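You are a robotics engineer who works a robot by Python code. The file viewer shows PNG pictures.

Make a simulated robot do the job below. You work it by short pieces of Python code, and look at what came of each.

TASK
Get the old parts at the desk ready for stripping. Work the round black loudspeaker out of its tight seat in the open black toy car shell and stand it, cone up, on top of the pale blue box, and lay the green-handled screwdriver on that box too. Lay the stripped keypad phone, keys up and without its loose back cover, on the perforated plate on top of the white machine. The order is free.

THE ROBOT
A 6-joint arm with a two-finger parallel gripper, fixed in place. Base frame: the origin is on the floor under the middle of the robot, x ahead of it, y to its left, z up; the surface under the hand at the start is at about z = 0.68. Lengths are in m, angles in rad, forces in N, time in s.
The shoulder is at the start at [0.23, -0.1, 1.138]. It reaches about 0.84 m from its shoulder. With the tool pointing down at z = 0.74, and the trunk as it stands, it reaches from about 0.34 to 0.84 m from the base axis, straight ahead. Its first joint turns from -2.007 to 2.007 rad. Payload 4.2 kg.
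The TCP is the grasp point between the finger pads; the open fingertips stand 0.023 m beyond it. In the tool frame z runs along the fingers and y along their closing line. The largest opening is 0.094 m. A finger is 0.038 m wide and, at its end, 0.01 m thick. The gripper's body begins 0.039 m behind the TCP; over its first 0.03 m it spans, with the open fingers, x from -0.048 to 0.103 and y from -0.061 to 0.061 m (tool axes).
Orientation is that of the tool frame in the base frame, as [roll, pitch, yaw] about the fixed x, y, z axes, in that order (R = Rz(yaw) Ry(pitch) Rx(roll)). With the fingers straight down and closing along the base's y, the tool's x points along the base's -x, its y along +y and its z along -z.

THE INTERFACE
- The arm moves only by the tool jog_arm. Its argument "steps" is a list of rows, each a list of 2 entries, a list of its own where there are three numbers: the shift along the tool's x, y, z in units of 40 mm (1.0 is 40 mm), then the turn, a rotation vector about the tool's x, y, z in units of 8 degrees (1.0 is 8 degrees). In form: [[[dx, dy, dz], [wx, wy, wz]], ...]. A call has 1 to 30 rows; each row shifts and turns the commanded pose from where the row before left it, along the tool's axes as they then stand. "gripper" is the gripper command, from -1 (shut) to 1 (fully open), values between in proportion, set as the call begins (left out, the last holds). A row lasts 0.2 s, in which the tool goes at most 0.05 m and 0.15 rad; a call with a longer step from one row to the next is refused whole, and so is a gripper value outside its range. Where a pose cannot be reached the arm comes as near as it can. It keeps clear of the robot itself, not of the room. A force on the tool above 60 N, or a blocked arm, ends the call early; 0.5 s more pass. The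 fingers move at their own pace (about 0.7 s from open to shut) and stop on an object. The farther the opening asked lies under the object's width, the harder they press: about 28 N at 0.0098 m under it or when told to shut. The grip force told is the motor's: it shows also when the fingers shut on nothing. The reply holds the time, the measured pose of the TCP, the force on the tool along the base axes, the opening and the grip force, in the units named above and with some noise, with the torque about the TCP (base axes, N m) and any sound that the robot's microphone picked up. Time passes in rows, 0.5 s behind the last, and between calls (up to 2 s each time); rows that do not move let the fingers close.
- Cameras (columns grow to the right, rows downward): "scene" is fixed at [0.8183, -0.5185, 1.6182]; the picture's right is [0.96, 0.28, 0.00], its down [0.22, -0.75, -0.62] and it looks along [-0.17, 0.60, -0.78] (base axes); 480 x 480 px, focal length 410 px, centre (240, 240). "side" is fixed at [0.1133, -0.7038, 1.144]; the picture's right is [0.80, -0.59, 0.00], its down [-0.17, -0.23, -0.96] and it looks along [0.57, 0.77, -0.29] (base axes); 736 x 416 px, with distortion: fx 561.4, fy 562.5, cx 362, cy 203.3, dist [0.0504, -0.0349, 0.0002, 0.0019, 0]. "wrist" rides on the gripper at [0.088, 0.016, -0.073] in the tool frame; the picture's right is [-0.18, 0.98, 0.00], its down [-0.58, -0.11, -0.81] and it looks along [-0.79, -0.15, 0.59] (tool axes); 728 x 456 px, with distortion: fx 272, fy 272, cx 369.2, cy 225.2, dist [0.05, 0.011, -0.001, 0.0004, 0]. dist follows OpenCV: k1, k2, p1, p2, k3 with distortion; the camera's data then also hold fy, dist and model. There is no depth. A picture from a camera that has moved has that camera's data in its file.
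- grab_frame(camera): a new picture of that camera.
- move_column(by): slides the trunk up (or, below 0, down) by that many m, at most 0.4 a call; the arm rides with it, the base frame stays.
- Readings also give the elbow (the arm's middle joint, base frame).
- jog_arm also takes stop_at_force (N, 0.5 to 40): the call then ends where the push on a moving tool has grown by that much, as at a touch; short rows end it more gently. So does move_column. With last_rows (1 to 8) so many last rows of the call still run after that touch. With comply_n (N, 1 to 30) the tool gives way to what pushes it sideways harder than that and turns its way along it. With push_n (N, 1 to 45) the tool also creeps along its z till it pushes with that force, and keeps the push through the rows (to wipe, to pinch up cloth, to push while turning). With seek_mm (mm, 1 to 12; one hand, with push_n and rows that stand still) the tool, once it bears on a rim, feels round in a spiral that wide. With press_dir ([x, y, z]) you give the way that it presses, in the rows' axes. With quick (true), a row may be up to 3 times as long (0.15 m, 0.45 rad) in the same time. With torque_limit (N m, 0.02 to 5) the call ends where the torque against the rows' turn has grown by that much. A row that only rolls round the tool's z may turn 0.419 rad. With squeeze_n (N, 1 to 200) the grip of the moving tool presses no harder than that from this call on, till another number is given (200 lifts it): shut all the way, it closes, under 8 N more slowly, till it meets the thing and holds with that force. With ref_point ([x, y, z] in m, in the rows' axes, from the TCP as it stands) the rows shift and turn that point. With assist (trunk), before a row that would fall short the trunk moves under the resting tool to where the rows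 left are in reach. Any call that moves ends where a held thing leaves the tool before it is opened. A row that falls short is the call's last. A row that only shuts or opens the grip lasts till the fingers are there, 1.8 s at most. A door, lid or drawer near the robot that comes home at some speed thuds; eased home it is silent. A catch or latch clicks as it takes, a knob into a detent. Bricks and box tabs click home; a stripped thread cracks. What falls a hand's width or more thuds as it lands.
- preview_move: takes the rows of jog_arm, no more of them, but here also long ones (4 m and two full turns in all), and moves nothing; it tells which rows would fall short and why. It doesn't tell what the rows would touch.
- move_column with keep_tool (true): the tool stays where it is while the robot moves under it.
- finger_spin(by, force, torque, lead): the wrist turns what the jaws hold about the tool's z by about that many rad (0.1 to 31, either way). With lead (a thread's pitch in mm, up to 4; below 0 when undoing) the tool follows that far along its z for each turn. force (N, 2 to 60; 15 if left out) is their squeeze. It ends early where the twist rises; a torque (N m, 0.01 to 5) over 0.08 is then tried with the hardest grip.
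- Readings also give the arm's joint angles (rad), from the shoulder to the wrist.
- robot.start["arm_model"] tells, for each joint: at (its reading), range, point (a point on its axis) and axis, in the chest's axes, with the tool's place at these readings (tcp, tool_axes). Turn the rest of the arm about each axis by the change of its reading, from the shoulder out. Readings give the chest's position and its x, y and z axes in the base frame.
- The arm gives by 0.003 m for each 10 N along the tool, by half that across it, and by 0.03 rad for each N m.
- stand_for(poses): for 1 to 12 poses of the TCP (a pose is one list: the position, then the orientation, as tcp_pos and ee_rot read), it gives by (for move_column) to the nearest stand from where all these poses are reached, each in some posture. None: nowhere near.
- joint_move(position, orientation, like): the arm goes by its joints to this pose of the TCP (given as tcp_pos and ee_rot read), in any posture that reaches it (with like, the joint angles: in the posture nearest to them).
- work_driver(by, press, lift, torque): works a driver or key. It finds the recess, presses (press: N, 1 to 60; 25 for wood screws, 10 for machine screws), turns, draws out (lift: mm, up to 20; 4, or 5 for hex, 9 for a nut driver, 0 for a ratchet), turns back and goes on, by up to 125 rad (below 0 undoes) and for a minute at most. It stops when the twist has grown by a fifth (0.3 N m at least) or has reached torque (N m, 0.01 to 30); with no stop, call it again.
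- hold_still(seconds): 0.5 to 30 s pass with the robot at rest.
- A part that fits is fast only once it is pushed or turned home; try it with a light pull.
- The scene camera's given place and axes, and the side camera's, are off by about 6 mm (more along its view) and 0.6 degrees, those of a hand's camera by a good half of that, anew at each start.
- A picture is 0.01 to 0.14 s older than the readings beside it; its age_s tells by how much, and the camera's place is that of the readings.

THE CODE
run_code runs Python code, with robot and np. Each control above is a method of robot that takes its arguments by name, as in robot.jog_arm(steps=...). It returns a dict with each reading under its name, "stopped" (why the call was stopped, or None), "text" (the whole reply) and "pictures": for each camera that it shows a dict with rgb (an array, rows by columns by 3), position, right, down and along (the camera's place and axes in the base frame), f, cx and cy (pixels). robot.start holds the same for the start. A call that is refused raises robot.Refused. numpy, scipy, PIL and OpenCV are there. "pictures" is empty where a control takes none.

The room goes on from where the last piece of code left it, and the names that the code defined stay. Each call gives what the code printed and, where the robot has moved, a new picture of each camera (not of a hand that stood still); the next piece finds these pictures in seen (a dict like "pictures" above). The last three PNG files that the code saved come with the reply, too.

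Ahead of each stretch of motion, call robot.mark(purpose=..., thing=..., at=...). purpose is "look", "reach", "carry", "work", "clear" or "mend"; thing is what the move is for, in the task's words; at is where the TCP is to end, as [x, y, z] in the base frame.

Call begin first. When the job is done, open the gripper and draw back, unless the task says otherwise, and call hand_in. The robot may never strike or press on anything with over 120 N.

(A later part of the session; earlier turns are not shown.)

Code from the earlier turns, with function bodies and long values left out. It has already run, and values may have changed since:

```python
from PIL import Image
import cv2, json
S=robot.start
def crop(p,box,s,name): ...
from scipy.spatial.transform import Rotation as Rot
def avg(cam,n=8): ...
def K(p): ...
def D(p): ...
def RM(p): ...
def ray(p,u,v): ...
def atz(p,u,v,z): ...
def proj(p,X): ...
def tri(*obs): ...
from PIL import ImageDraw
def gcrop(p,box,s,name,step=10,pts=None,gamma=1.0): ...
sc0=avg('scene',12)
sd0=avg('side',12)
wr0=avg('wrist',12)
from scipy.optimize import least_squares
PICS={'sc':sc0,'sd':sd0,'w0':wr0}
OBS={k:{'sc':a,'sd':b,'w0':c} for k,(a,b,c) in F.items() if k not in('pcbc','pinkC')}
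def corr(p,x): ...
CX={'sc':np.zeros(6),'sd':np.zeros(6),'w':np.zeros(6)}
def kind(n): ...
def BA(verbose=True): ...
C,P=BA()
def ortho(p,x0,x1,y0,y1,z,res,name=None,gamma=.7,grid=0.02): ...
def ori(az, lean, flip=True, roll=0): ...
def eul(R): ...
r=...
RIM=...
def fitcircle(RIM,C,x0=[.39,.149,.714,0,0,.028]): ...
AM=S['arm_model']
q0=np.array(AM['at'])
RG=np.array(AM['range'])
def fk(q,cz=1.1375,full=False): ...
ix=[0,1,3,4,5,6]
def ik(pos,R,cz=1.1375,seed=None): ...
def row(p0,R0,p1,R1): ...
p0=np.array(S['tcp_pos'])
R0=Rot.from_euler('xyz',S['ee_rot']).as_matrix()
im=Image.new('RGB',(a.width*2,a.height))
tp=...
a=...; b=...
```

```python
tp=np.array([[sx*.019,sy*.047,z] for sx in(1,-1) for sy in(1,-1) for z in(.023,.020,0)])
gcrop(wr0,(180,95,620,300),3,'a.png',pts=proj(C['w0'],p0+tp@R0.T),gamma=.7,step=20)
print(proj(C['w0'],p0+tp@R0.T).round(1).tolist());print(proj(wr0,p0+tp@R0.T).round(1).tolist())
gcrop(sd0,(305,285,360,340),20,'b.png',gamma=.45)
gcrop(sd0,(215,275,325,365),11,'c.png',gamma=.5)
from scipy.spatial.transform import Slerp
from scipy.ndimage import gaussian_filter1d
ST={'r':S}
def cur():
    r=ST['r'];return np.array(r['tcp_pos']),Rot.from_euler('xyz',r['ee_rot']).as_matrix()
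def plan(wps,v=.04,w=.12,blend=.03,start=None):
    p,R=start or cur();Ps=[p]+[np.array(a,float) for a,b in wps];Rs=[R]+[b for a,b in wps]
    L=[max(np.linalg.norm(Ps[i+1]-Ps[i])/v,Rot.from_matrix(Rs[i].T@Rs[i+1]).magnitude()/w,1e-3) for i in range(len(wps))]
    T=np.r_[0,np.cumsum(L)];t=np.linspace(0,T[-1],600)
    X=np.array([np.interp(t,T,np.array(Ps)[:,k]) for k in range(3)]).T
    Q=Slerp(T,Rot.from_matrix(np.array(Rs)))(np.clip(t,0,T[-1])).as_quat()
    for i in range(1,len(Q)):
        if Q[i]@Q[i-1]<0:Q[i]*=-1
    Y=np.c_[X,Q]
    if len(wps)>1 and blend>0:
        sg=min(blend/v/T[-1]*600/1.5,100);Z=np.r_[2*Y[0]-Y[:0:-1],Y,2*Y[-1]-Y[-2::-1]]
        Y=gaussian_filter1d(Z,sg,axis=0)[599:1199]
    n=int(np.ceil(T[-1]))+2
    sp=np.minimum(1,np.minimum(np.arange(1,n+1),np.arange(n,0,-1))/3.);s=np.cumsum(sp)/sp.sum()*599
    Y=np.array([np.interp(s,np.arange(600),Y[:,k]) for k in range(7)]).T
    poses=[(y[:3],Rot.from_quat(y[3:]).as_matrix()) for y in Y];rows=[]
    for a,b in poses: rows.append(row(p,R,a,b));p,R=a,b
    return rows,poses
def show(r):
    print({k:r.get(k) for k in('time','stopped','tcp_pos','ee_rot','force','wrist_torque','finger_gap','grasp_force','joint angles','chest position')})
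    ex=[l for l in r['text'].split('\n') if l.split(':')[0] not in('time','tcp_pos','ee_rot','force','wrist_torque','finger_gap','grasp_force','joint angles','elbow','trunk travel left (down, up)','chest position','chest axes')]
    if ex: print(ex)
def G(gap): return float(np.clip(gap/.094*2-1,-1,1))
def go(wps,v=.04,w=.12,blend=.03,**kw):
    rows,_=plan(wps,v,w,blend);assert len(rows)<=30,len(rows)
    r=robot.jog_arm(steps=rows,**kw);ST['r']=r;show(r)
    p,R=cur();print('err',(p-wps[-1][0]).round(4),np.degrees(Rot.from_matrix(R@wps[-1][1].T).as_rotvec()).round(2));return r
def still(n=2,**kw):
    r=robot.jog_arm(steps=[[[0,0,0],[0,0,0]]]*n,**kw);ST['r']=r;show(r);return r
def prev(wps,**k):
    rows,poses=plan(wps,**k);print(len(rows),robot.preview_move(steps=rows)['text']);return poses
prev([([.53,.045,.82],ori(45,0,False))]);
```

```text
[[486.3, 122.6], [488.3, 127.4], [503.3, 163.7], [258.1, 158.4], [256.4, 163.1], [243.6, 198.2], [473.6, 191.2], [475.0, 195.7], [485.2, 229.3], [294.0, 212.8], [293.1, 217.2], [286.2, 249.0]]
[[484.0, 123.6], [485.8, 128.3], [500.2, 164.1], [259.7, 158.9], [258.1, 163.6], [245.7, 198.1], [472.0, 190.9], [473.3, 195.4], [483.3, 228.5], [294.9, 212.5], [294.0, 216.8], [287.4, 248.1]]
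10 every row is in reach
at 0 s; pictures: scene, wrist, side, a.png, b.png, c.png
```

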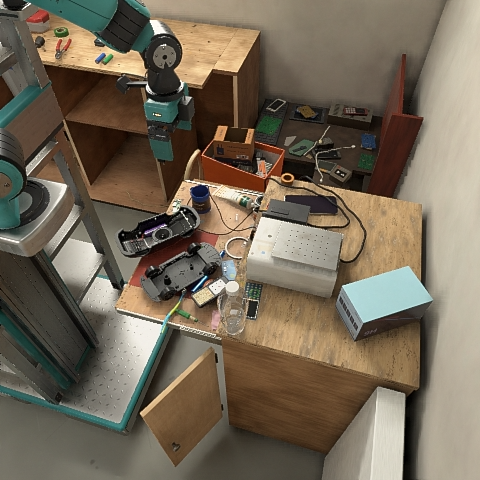

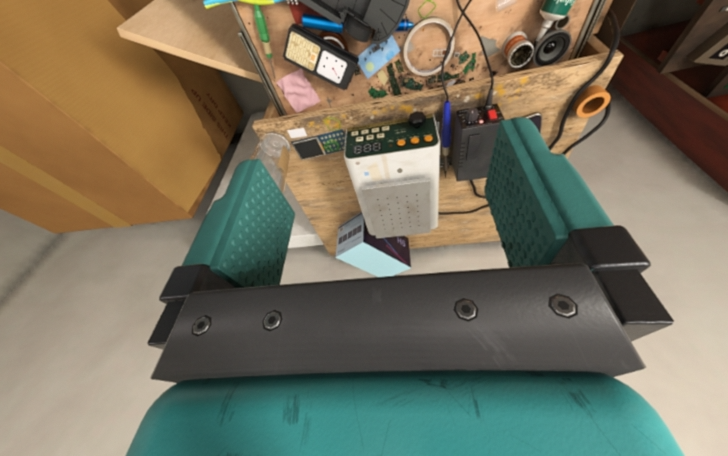

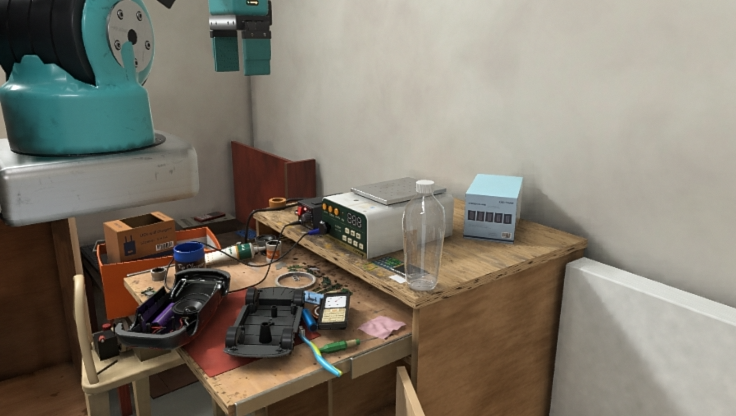

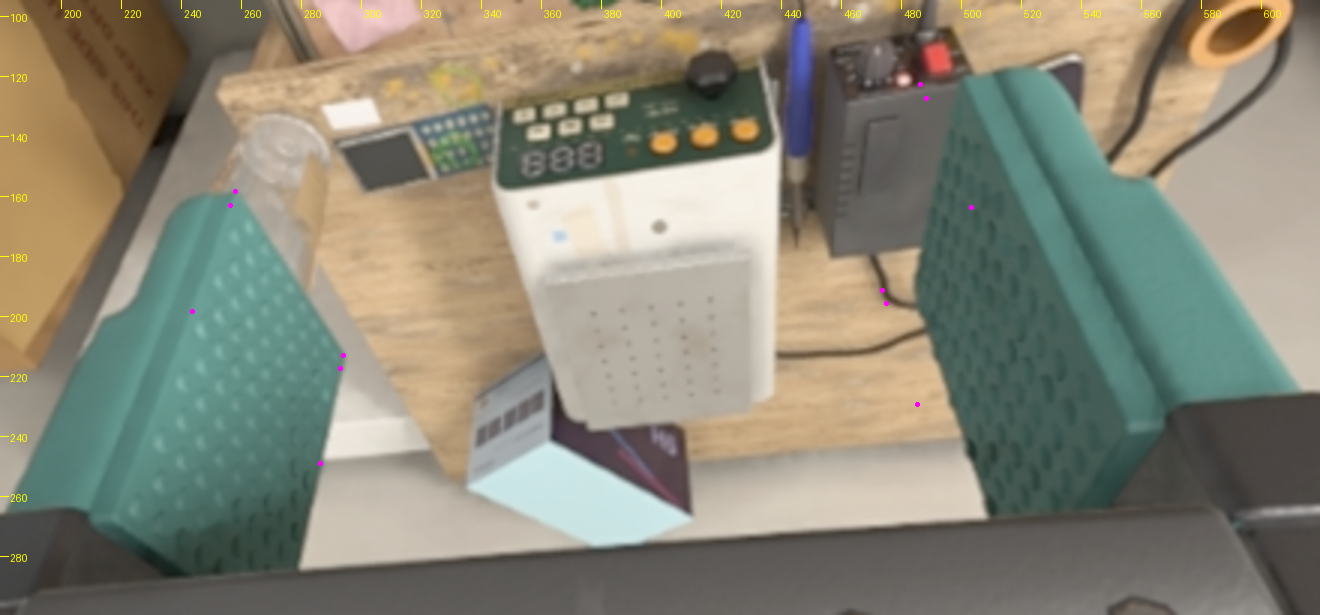

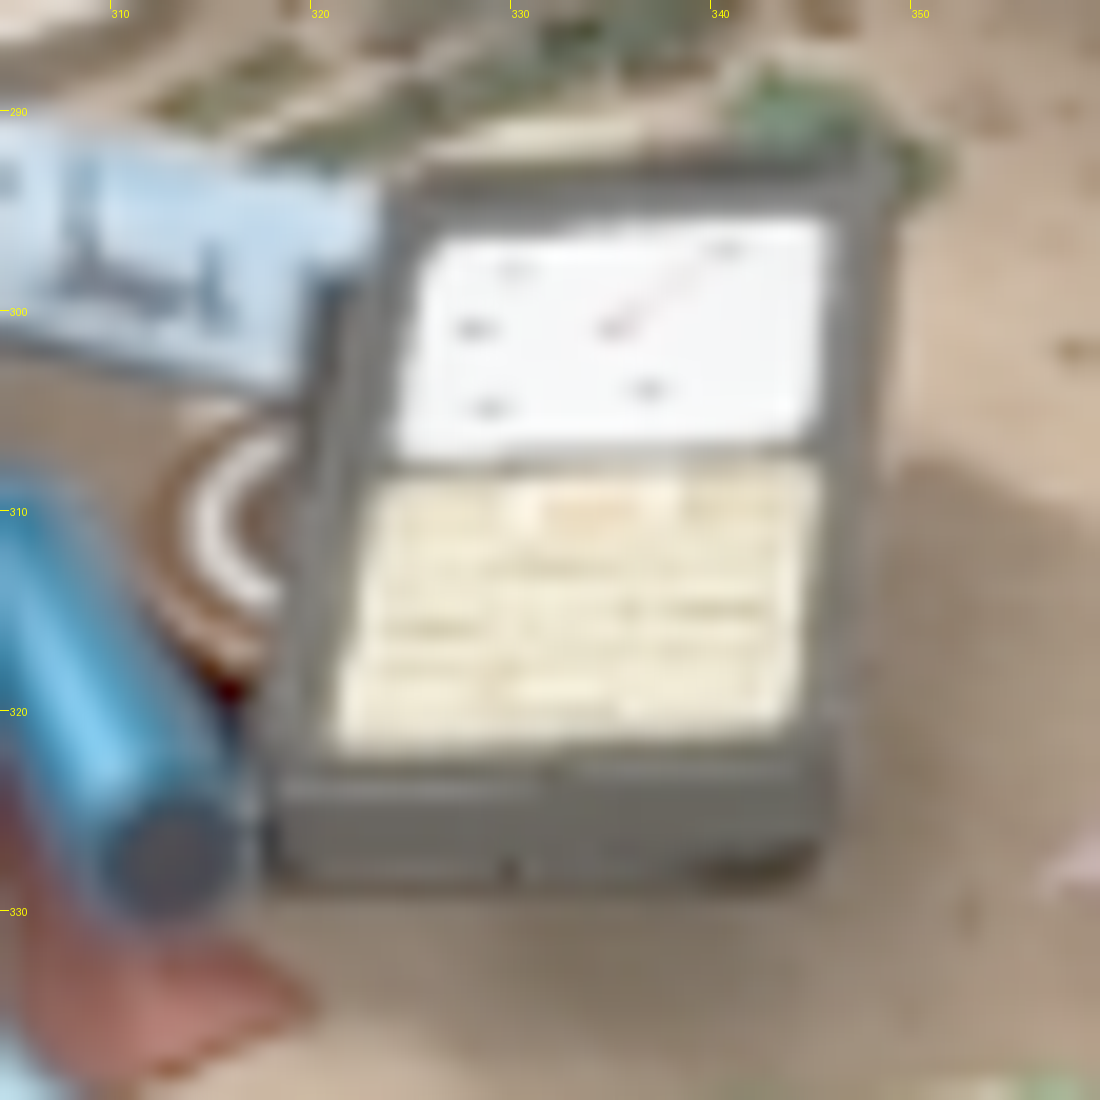

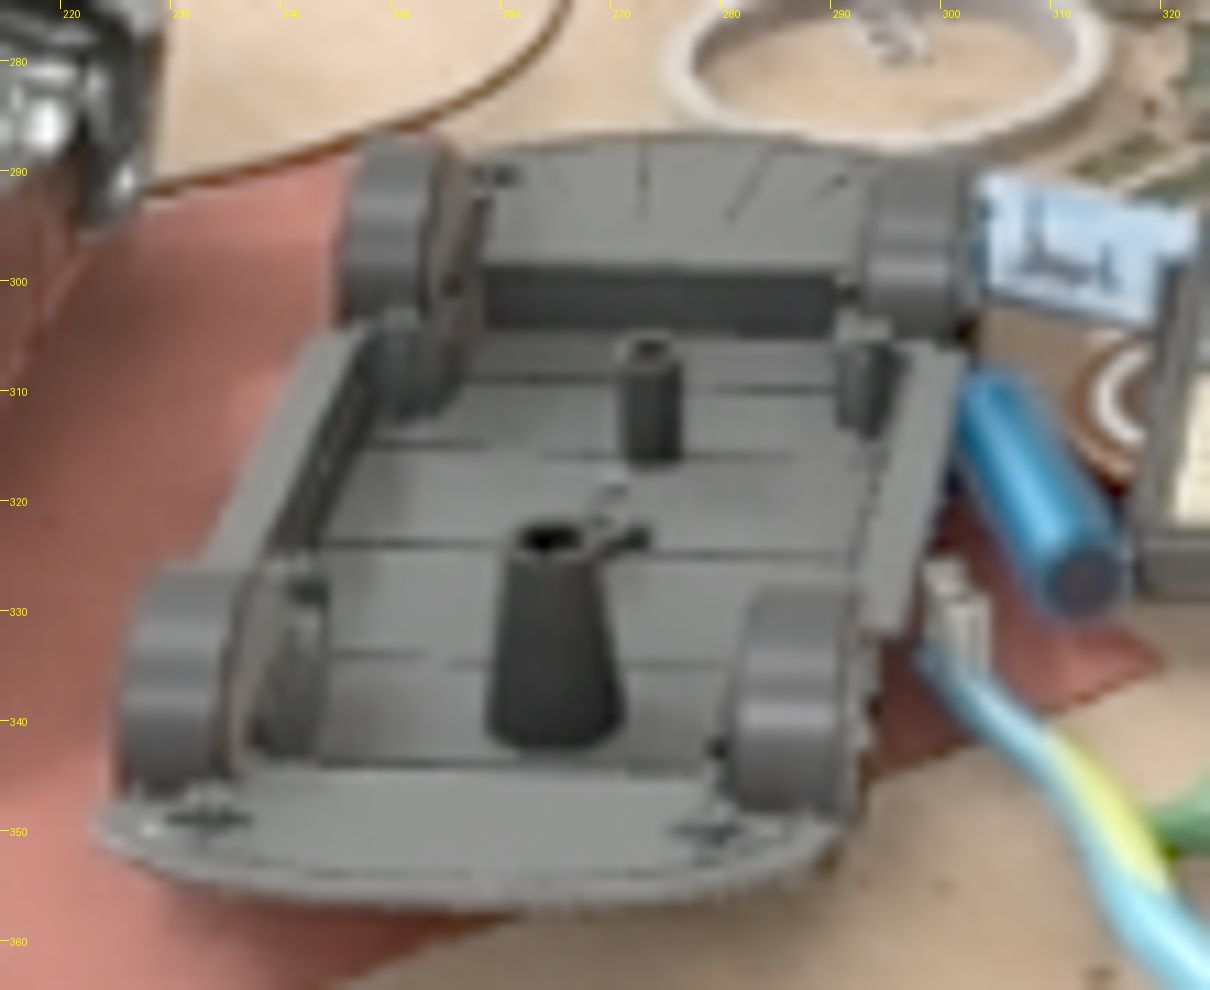

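```python
robot.mark(purpose='reach',thing='stripped keypad phone',at=[.586,.007,.723])
r=go([([.555,.035,.815],ori(48,0,False))],gripper=G(.064))
wr1=avg('wrist',8);PICS['w1']=wr1;sd1=avg('side',8);sc1=avg('scene',8);POSE1=cur();GAP1=r['finger_gap']
gcrop(wr1,(150,0,480,240),4,'a.png',gamma=.55,step=20)
p,R=cur();tp=np.array([[sx*.019,sy*(GAP1/2+t),.023] for sx in(1,-1) for sy in(1,-1) for t in (0,.01)])
uv=proj(C['sd'],p+tp@R.T);c=uv.mean(0).astype(int)
gcrop(sd1,(c[0]-50,c[1]-60,c[0]+50,c[1]+25),12,'b.png',pts=uv,gamma=.7)
uv=proj(C['sc'],p+tp@R.T);c=uv.mean(0).astype(int)
gcrop(sc1,(c[0]-40,c[1]-45,c[0]+40,c[1]+25),12,'c.png',pts=uv,gamma=.7)
```

```text
{'time': 2.5, 'stopped': None, 'tcp_pos': [0.5542, 0.0344, 0.8147], 'ee_rot': [-3.14, -0.002, -2.307], 'force': [0.8, 0.6, 0.8], 'wrist_torque': [0.0, 0.03, 0.0], 'finger_gap': 0.064, 'grasp_force': 0.1, 'joint angles': [-0.394, 0.984, 0.0, 2.149, 0.002, 0.01, -0.44], 'chest position': [0.2299, -0.0003, 1.1375]}
["joints allow a turn about the tool's z of: [3.316, -2.443]"]
err [-0.0008 -0.0006 -0.0003] [-0.15  0.01 -0.18]
at 2 s; pictures: scene, wrist, side, a.png, b.png, c.png
```

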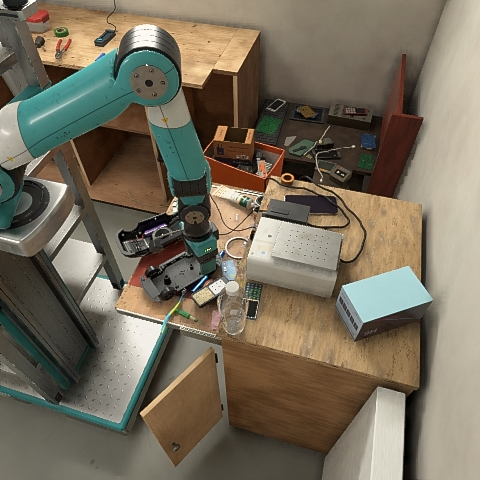

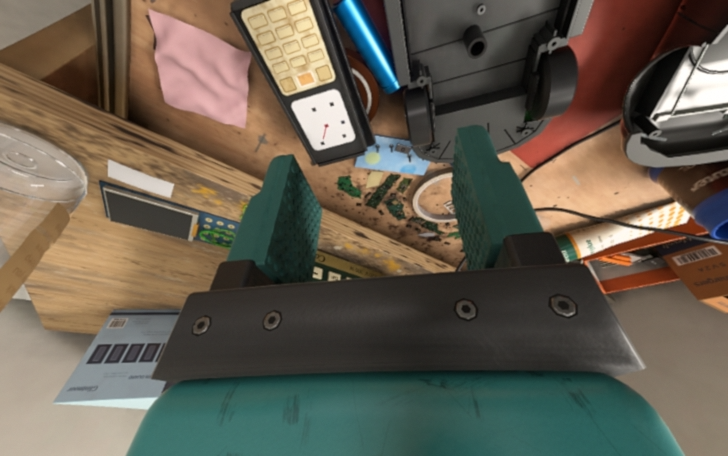

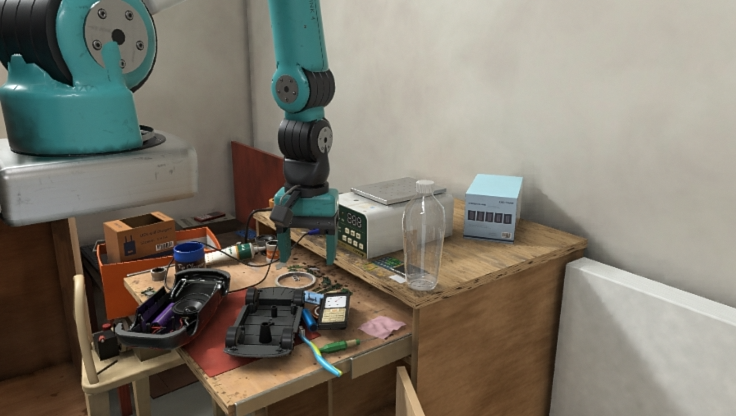

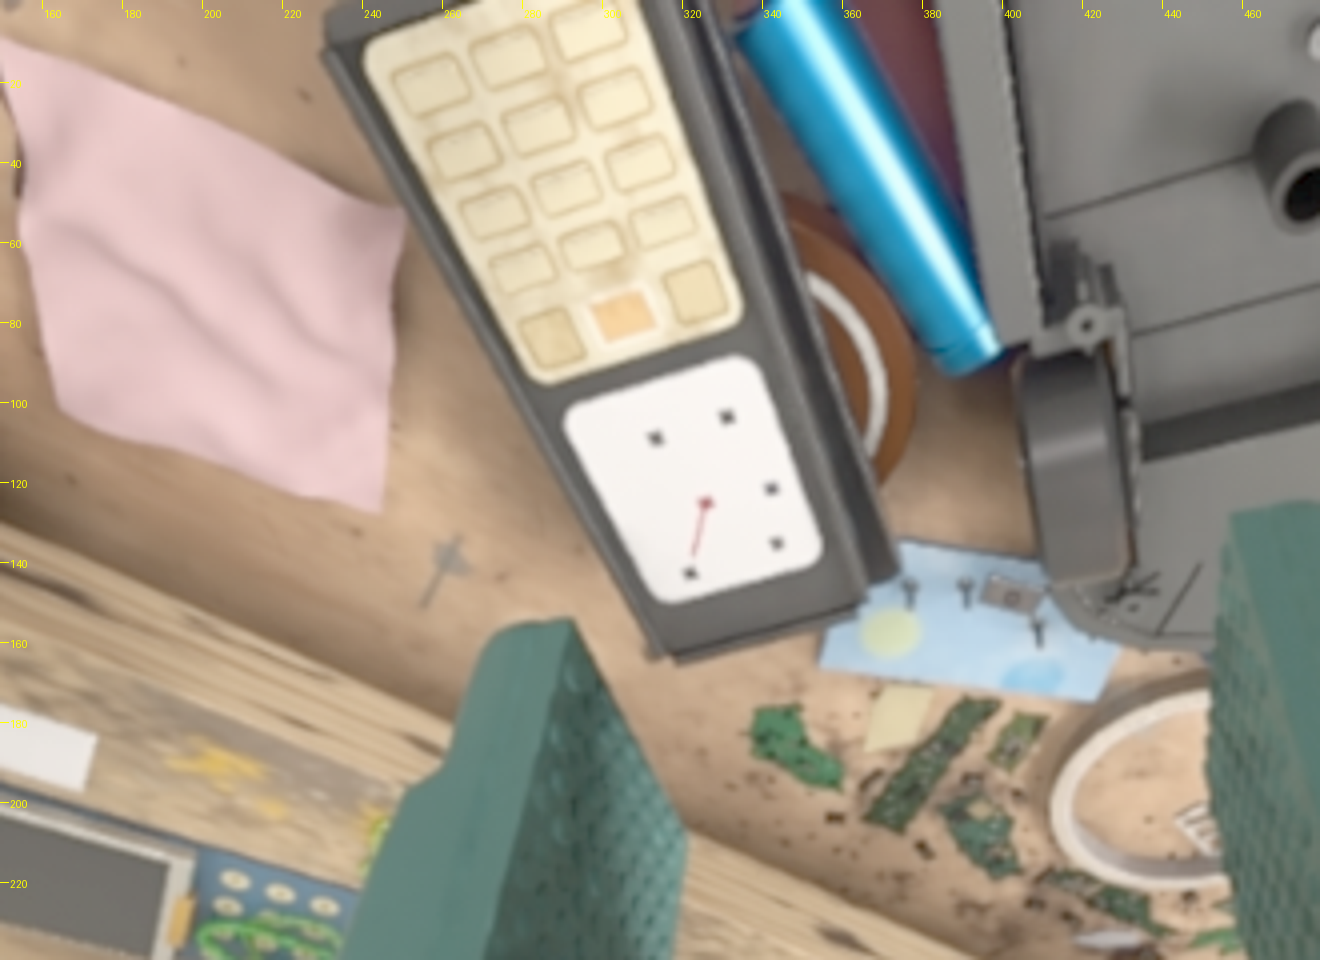

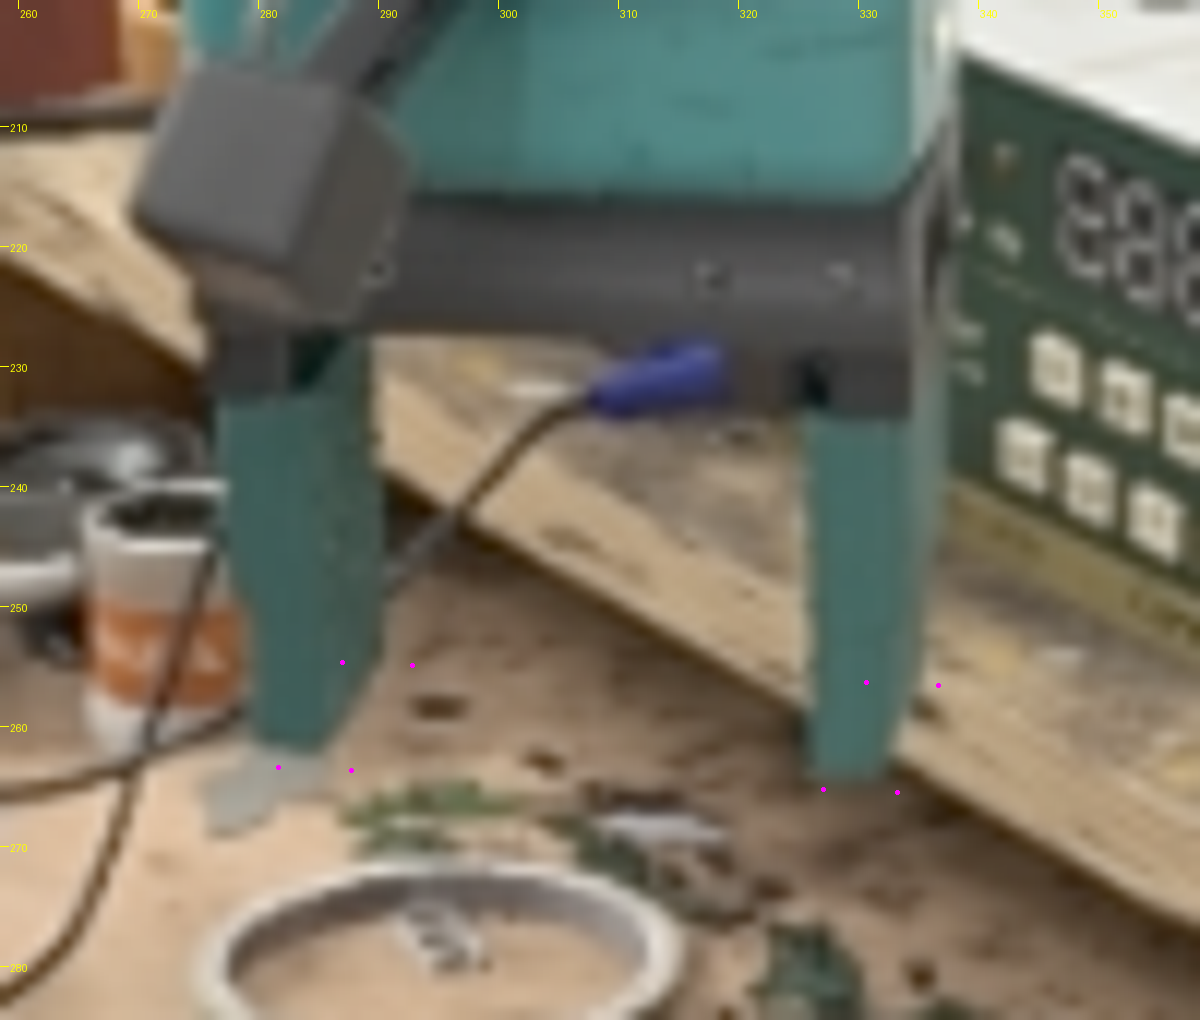

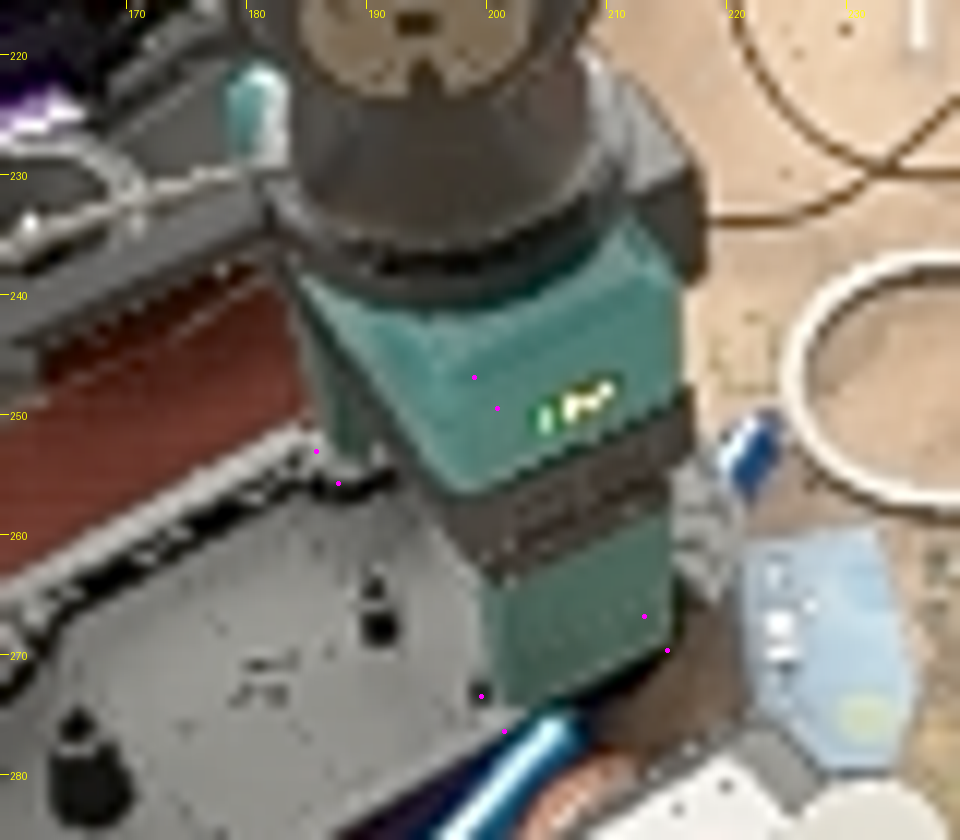

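```python
for k,uv in {'dot1':(331.3,103.7),'dot2':(342.3,121.7),'dot3':(343.7,135.4),'dot4':(313.5,109.1),'red':(326,125.3)}.items(): OBS[k]['w1']=uv
OBS['dot5']={'sd':(340.8,297),'w0':(338.2,77),'w1':(322.2,142.8)}
OBS['nav']={'sd':(334,310),'w0':(312.4,57),'w1':(305.2,78.2),'sc':(208.3,292.3)}
OBS['ycirc']={'sc':(231.6,275.2),'w0':(369.3,66.3),'w1':(372,157.7)}
OBS['pinkD']={'sd':(380,315),'w0':(320,100.5),'w1':(244.6,127.7)}
OBS['stain']={'sd':(375,311.5),'w0':(328.6,100.3),'w1':(261.8,139.8)}
FIX=[]
def addfix(pic,pose,gap,lst):
    for (sx,sy,t),uv in lst: FIX.append((pic,pose[0]+pose[1]@np.array([sx*.019,sy*(gap/2+.0012+t),.023]),np.array(uv)))
addfix('sd',(p0,R0),.0939,[((1,1,0),(216.3,71.3)),((-1,1,0),(238.6,70.3)),((-1,-1,.009),(269.6,73.8))])
addfix('sc',(p0,R0),.0939,[((-1,-1,.009),(172.8,160.2)),((-1,1,0),(190.5,129.5))])
addfix('sd',POSE1,GAP1,[((1,1,0),(285,262.4)),((1,-1,0),(325.8,264.3))])
addfix('w0',(p0,R0),.0939,[((1,-1,0),(256.5,159)),((-1,-1,0),(294.3,213)),((1,1,0),(501,121.5)),((-1,1,0),(484.5,188.5))])
addfix('w1',POSE1,GAP1,[((1,-1,0),(292.5,153.7)),((-1,-1,0),(321.5,207)),((1,1,0),(457,127.5)),((-1,1,0),(451,189))])
def BA(verbose=True):
    names=[k for k in OBS if len(OBS[k])>1]; ws=[n for n in PICS if n[0]=='w']
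    X0=np.array([tri(*[(PICS[c],*uv) for c,uv in OBS[k].items()])[0] for k in names])
    nc=18+6*len(ws)
    def cams(x):
        cx={'sc':x[:6],'sd':x[6:12],'w':x[12:18]}
        return {n:corr(p,cx[kind(n)]+(x[18+6*ws.index(n):24+6*ws.index(n)] if n in ws else 0)) for n,p in PICS.items()},cx
    def f(x):
        C,cx=cams(x);X=x[nc:].reshape(-1,3);r=[]
        for c in C:
            ii=[i for i,k in enumerate(names) if c in OBS[k]]
            if ii: r.append(((proj(C[c],X[ii])-np.array([OBS[names[i]][c] for i in ii]))/(0.5 if c[0]!='w' or c=='w0' else 0.7)).ravel())
        for c,Xf,uv in FIX: r.append((proj(corr(PICS[c],cx[kind(c)]),Xf)[0]-uv)/(1.5 if c[0]=='w' else .6))
        s=np.array([.004,.004,.007,.007,.007,.007])
        r+= [x[:6]/s,x[6:12]/s,x[12:18]/(s*.55),x[18:nc]/np.tile([.0004]*3+[.0012]*3,len(ws))]
        return np.concatenate(r)
    s=least_squares(f,np.r_[np.zeros(nc),X0.ravel()],loss='soft_l1',f_scale=2,x_scale=.005)
    C,cx=cams(s.x);CX.update(cx);P=dict(zip(names,s.x[nc:].reshape(-1,3)))
    if verbose:
        for k in cx: print(k,cx[k].round(4))
        for k in names: print(k,P[k].round(4),{c:round(float(np.linalg.norm(proj(C[c],P[k])[0]-uv)),1) for c,uv in OBS[k].items()})
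        print([(c,(proj(C[c],X)[0]-uv).round(1).tolist()) for c,X,uv in FIX])
    return C,P
C,P=BA()
gcrop(wr1,(270,60,400,180),10,'a.png',gamma=.45,step=10)
ortho(C['w1'],.52,.66,-.06,.08,P['nav'][2]-.001,.00013,'b.png',gamma=.5,grid=.01)
gcrop(wr1,(220,0,370,70),9,'c.png',gamma=.45,step=10)
```

```text
sc [-0.0029  0.0011 -0.0029 -0.0075 -0.0004  0.0019]
sd [ 0.0011  0.0032  0.0041 -0.001  -0.0029  0.0027]
w [-0.0036 -0.0007  0.0042 -0.0003 -0.0009  0.0011]
dot1 [0.5849 0.0204 0.706 ] {'sc': 0.0, 'sd': 0.1, 'w0': 0.1, 'w1': 0.1}
dot2 [0.5916 0.0335 0.7059] {'sc': 0.4, 'sd': 0.1, 'w0': 0.1, 'w1': 0.2}
dot3 [0.6003 0.0405 0.7062] {'sc': 0.1, 'sd': 0.1, 'w0': 0.1, 'w1': 0.2}
dot4 [0.595  0.0124 0.7075] {'sc': 0.3, 'sd': 0.2, 'w0': 0.1, 'w1': 0.2}
red [0.6009 0.0254 0.7067] {'sc': 0.3, 'sd': 0.2, 'w0': 0.2, 'w1': 0.2}
keyBL [ 0.5428 -0.02    0.7053] {'sc': 0.2, 'sd': 0.1, 'w0': 0.1}
keyBR [ 0.5719 -0.0433  0.707 ] {'sc': 0.1, 'sd': 0.0, 'w0': 0.1}
keyTL [0.5703 0.0156 0.7059] {'sc': 0.2, 'sd': 0.5, 'w0': 0.4}
keyTR [ 0.5995 -0.007   0.708 ] {'sc': 0.2, 'sd': 0.1, 'w0': 0.1}
sdcap [ 0.5739 -0.0753  0.6866] {'sc': 0.6, 'sd': 0.3, 'w0': 0.2}
sdband [ 0.5555 -0.0709  0.6871] {'sc': 0.8, 'sd': 0.1, 'w0': 0.3}
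speck [ 0.5319 -0.086   0.6794] {'sc': 0.4, 'sd': 0.1, 'w0': 0.2}
boxA [0.8966 0.0155 0.8512] {'sc': 0.1, 'sd': 0.1, 'w0': 0.0}
boxB [ 0.9507 -0.0632  0.8514] {'sc': 0.4, 'sd': 0.3, 'w0': 0.3}
boxC [1.0902 0.0342 0.8517] {'sc': 0.0, 'sd': 0.0}
boxD [1.0365 0.1121 0.852 ] {'sc': 0.2, 'sd': 0.4, 'w0': 0.3}
boxB0 [ 0.9531 -0.0614  0.7597] {'sc': 0.0, 'sd': 0.0}
mdot [0.7088 0.1148 0.8464] {'sc': 0.1, 'sd': 0.1, 'w0': 0.1}
mblue [0.7057 0.0609 0.8463] {'sc': 0.0, 'sd': 0.1, 'w0': 0.1}
mbrown [0.6816 0.0516 0.8462] {'sc': 0.1, 'sd': 0.1, 'w0': 0.0}
plA [0.7283 0.0482 0.8579] {'sc': 0.3, 'sd': 0.4, 'w0': 0.3}
plB [0.8771 0.048  0.8579] {'sc': 0.1, 'sd': 0.4, 'w0': 0.3}
plC [0.8779 0.1602 0.8575] {'sc': 0.3, 'sd': 0.4, 'w0': 0.3}
plD [0.7292 0.1607 0.8569] {'sc': 0.5, 'sd': 0.4, 'w0': 0.3}
cap [ 0.6797 -0.1015  0.9303] {'sc': 0.0, 'sd': 0.0}
tape [0.6985 0.4089 0.7797] {'sc': 0.5, 'sd': 0.3, 'w0': 0.2}
dot5 [0.6156 0.0306 0.7073] {'sd': 0.2, 'w0': 0.0, 'w1': 0.1}
nav [ 0.5806 -0.001   0.7062] {'sd': 0.2, 'w0': 0.2, 'w1': 0.1, 'sc': 0.5}
ycirc [0.6195 0.0824 0.6829] {'sc': 0.0, 'w0': 0.1, 'w1': 0.1}
pinkD [ 0.6624 -0.0201  0.68  ] {'sd': 0.2, 'w0': 0.1, 'w1': 0.2}
stain [ 0.6648 -0.0044  0.68  ] {'sd': 0.5, 'w0': 0.1, 'w1': 0.4}
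[('sd', [0.1, -0.0]), ('sd', [0.4, 0.2]), ('sd', [0.3, 0.6]), ('sc', [-0.7, 0.0]), ('sc', [0.0, -0.1]), ('sd', [0.2, 0.1]), ('sd', [0.4, -0.2]), ('w0', [4.7, -0.4]), ('w0', [2.7, 0.8]), ('w0', [1.1, -0.8]), ('w0', [0.7, 2.7]), ('w1', [-2.0, -2.1]), ('w1', [-0.9, 2.3]), ('w1', [-0.7, -2.1]), ('w1', [-0.7, 4.7])]
at 2 s; pictures: a.png, b.png, c.png
```

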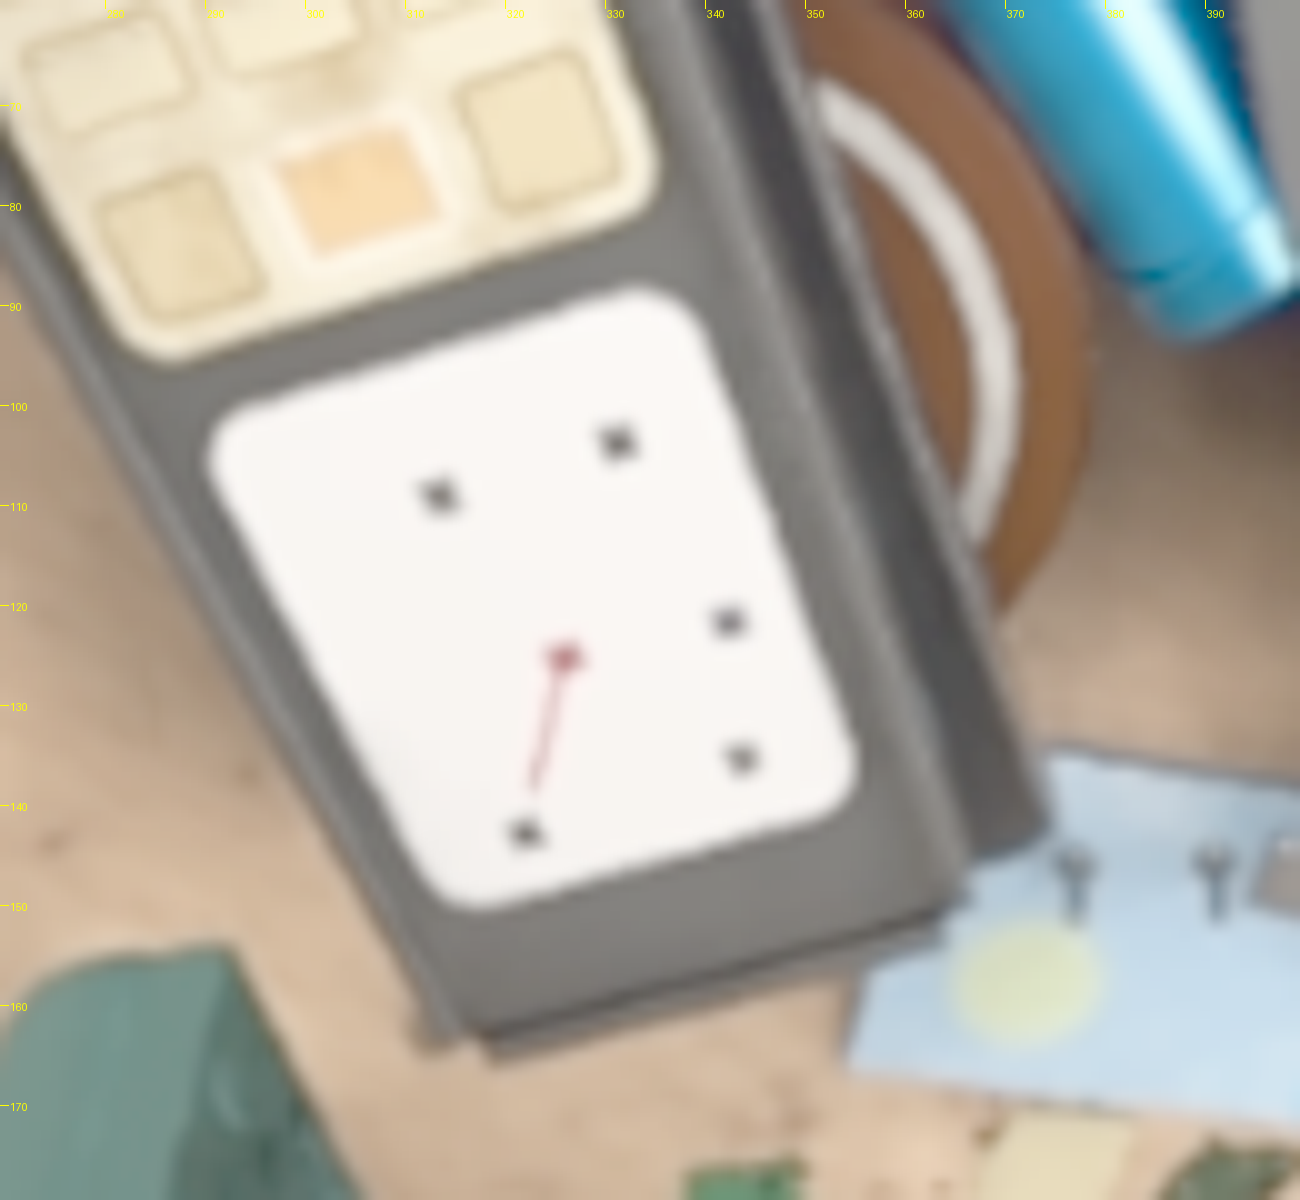

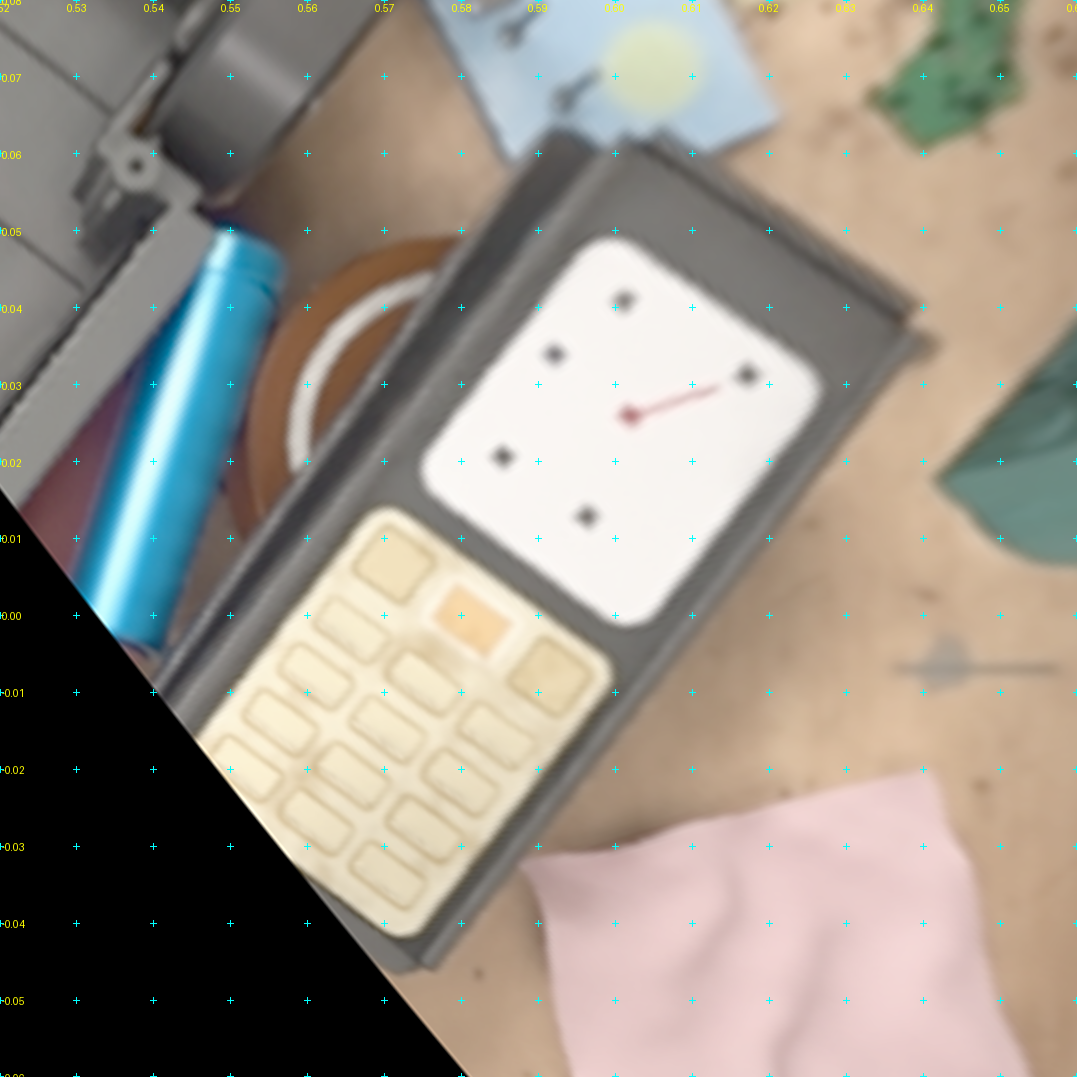

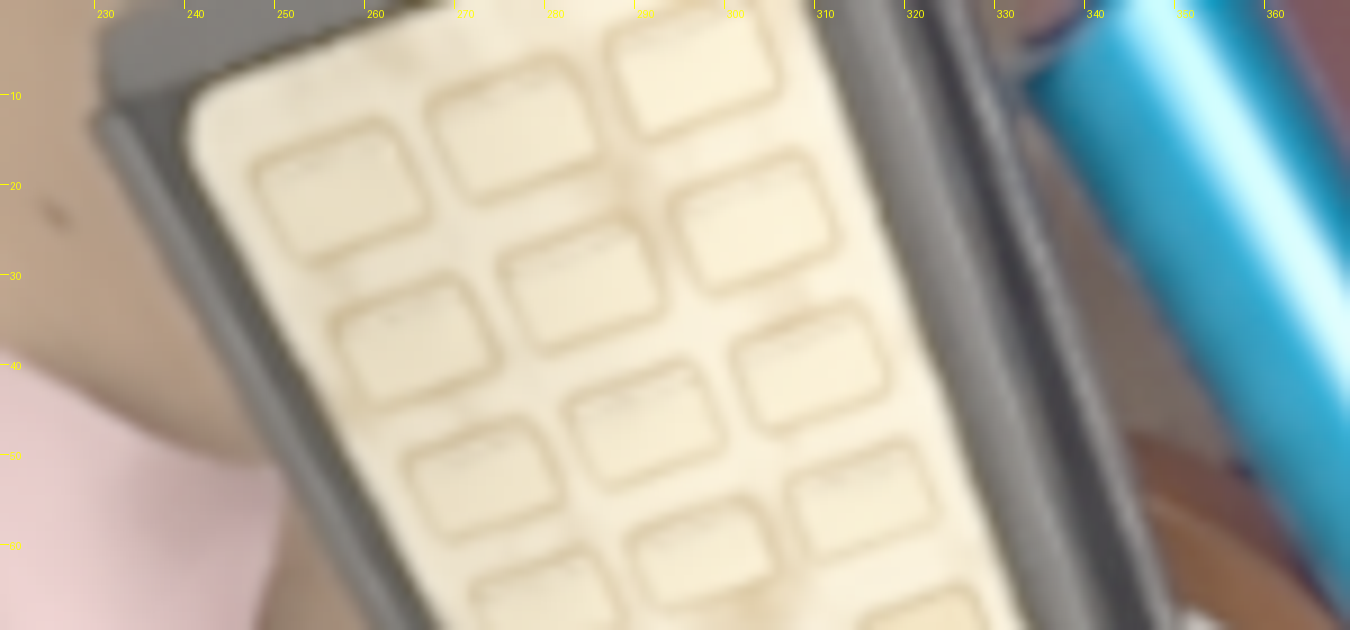

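```python
gcrop(wr0,(275,15,370,100),13,'a.png',gamma=.4,step=5)
print('cover far-left',tri((C['w1'],374.5,142),(C['w0'],358,57.5),(C['sd'],320.2,297.8)),tri((C['w1'],374.5,142),(C['sd'],320.2,297.8)))
print('phone far-left',tri((C['w1'],366.3,149.5),(C['sd'],323.3,294)))
print('phone far-right',tri((C['w1'],311.5,164),(C['sd'],349.5,292)))
print('phone near-right top',tri((C['w1'],229.3,12.5),(C['sd'],346.8,321.5)))
print('phone near-right bottom',tri((C['w1'],231,2),(C['sd'],345.8,327)))
pts=np.array([P[k] for k in('dot1','dot2','dot3','dot4','dot5','red','nav')])
A=np.c_[pts[:,:2]-[.587,.004],np.ones(len(pts))];co=np.linalg.lstsq(A,pts[:,2],rcond=None)[0];print(co)
for n,uv in [('R0',(229.3,12.5)),('R1',(311,163)),('Rm',(271,89)),('L0',(320,0)),('Lm',(349,90)),('L1',(366,146))]:
    print(n,atz(C['w1'],*uv,.7075 if n[0]=='R' else .705).round(4))
```

```text
cover far-left (array([0.5973, 0.0678, 0.6963]), [0.0006, 0.0004, 0.0003]) (array([0.5964, 0.0669, 0.6971]), [0.0002, 0.0002])
phone far-left (array([0.6007, 0.0624, 0.7052]), [0.0003, 0.0003])
phone far-right (array([0.6364, 0.033 , 0.7103]), [0.0003, 0.0003])
phone near-right top (array([ 0.5749, -0.0459,  0.707 ]), [0.0001, 0.0001])
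phone near-right bottom (array([ 0.5729, -0.0472,  0.6991]), [0.0009, 0.0009])
[ 0.06163359 -0.03809925  0.70674642]
R0 [ 0.5749 -0.0459  0.7075]
R1 [0.6386 0.0331 0.7075]
Rm [ 0.5995 -0.0153  0.7075]
L0 [ 0.5419 -0.0116  0.705 ]
Lm [0.5703 0.0251 0.705 ]
L1 [0.5986 0.0602 0.705 ]
at 2 s; pictures: a.png
```

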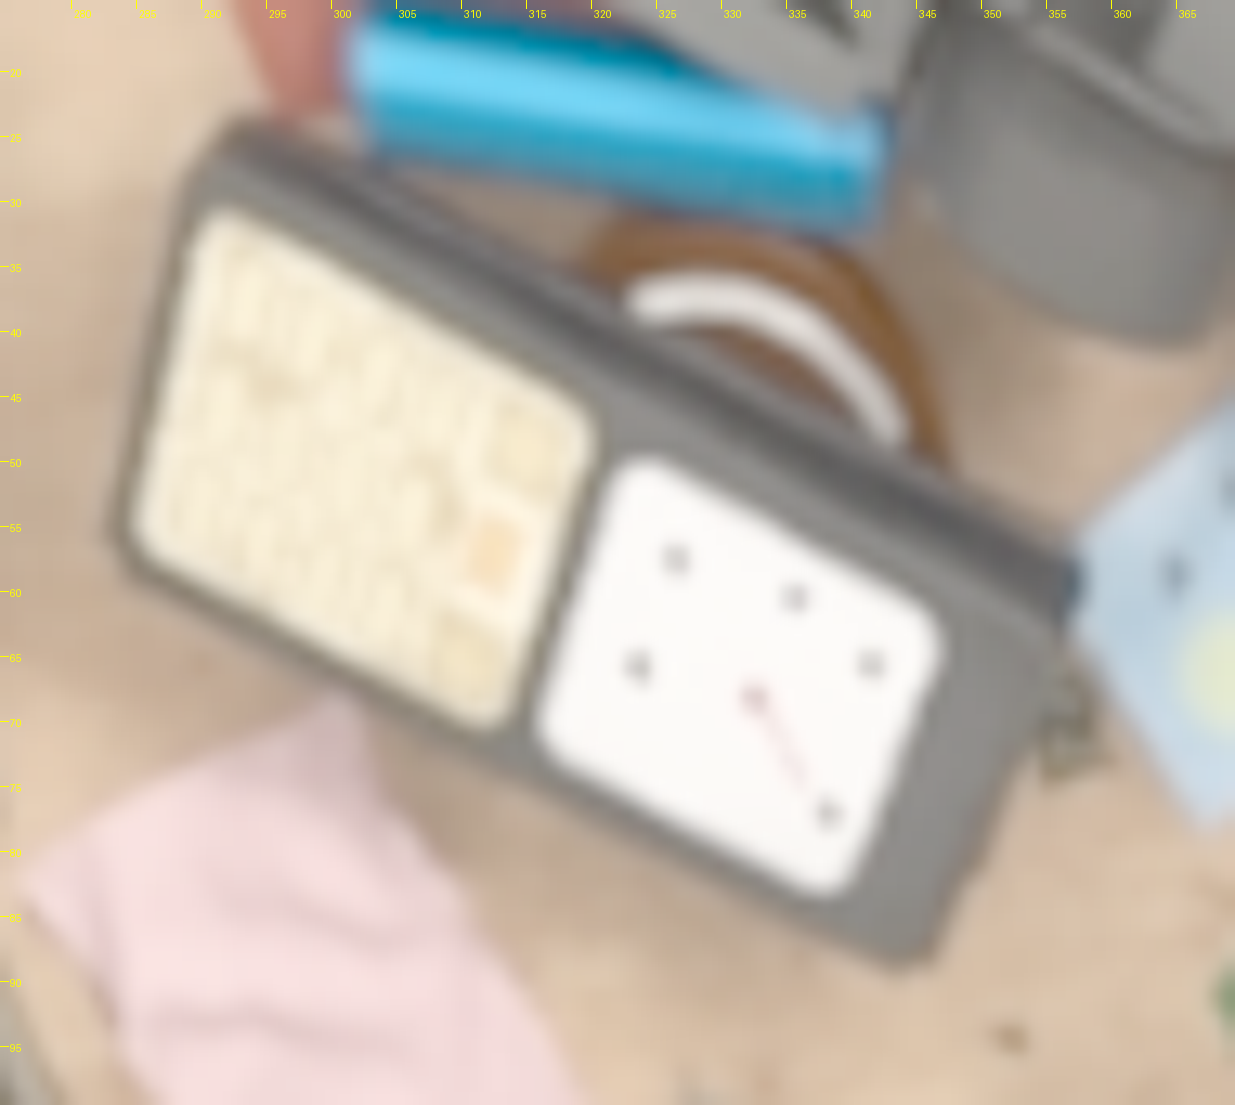

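```python
def unit(v): v=np.array(v,float);return v/np.linalg.norm(v)
nph=unit([-.064,.034,1]);a=np.radians(51.9);xl=np.array([np.cos(a),np.sin(a),0]);xl=unit(xl-nph*(xl@nph))
Rph=np.c_[-xl,np.cross(-nph,-xl),-nph]
cph=np.array([.5878,.0083,.7068])
gph=cph+nph*(.023-.006)
robot.mark(purpose='reach',thing='stripped keypad phone',at=gph.tolist())
r=go([(gph+nph*.045,Rph),(gph+nph*.012,Rph)],v=.025,blend=.02,gripper=G(.058))
def look(n=6):
    return [corr(avg(c,n),CX[k]) for c,k in(('wrist','w'),('side','sd'),('scene','sc'))]
def tips():
    p,R=cur();g=ST['r']['finger_gap']
    return p+np.array([[sx*.019,sy*(g/2+t),.023] for sx in(1,-1) for sy in(1,-1) for t in (0,.01)])@R.T
wr2=avg('wrist',6);W,SD,SC=look()
gcrop(W,(230,30,530,260),4,'a.png',gamma=.55,step=20,pts=proj(W,np.r_[tips(),pts]))
gcrop(SD,(295,270,375,340),14,'b.png',gamma=.55,pts=proj(SD,tips()))
```

```text
{'time': 4.2, 'stopped': None, 'tcp_pos': [0.5867, 0.0095, 0.7345], 'ee_rot': [-3.073, 0.011, -2.235], 'force': [0.3, -0.5, 0.3], 'wrist_torque': [0.05, -0.01, 0.01], 'finger_gap': 0.0581, 'grasp_force': 0.0, 'joint angles': [-0.337, 1.222, 0.0, 1.965, 0.054, -0.093, -0.567], 'chest position': [0.2299, -0.0003, 1.1375]}
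["joints allow a turn about the tool's z of: [3.491, -2.443]"]
err [ 0.0008  0.0002 -0.0012] [ 0.02  0.18 -0.01]
at 4 s; pictures: scene, wrist, side, a.png, b.png
```

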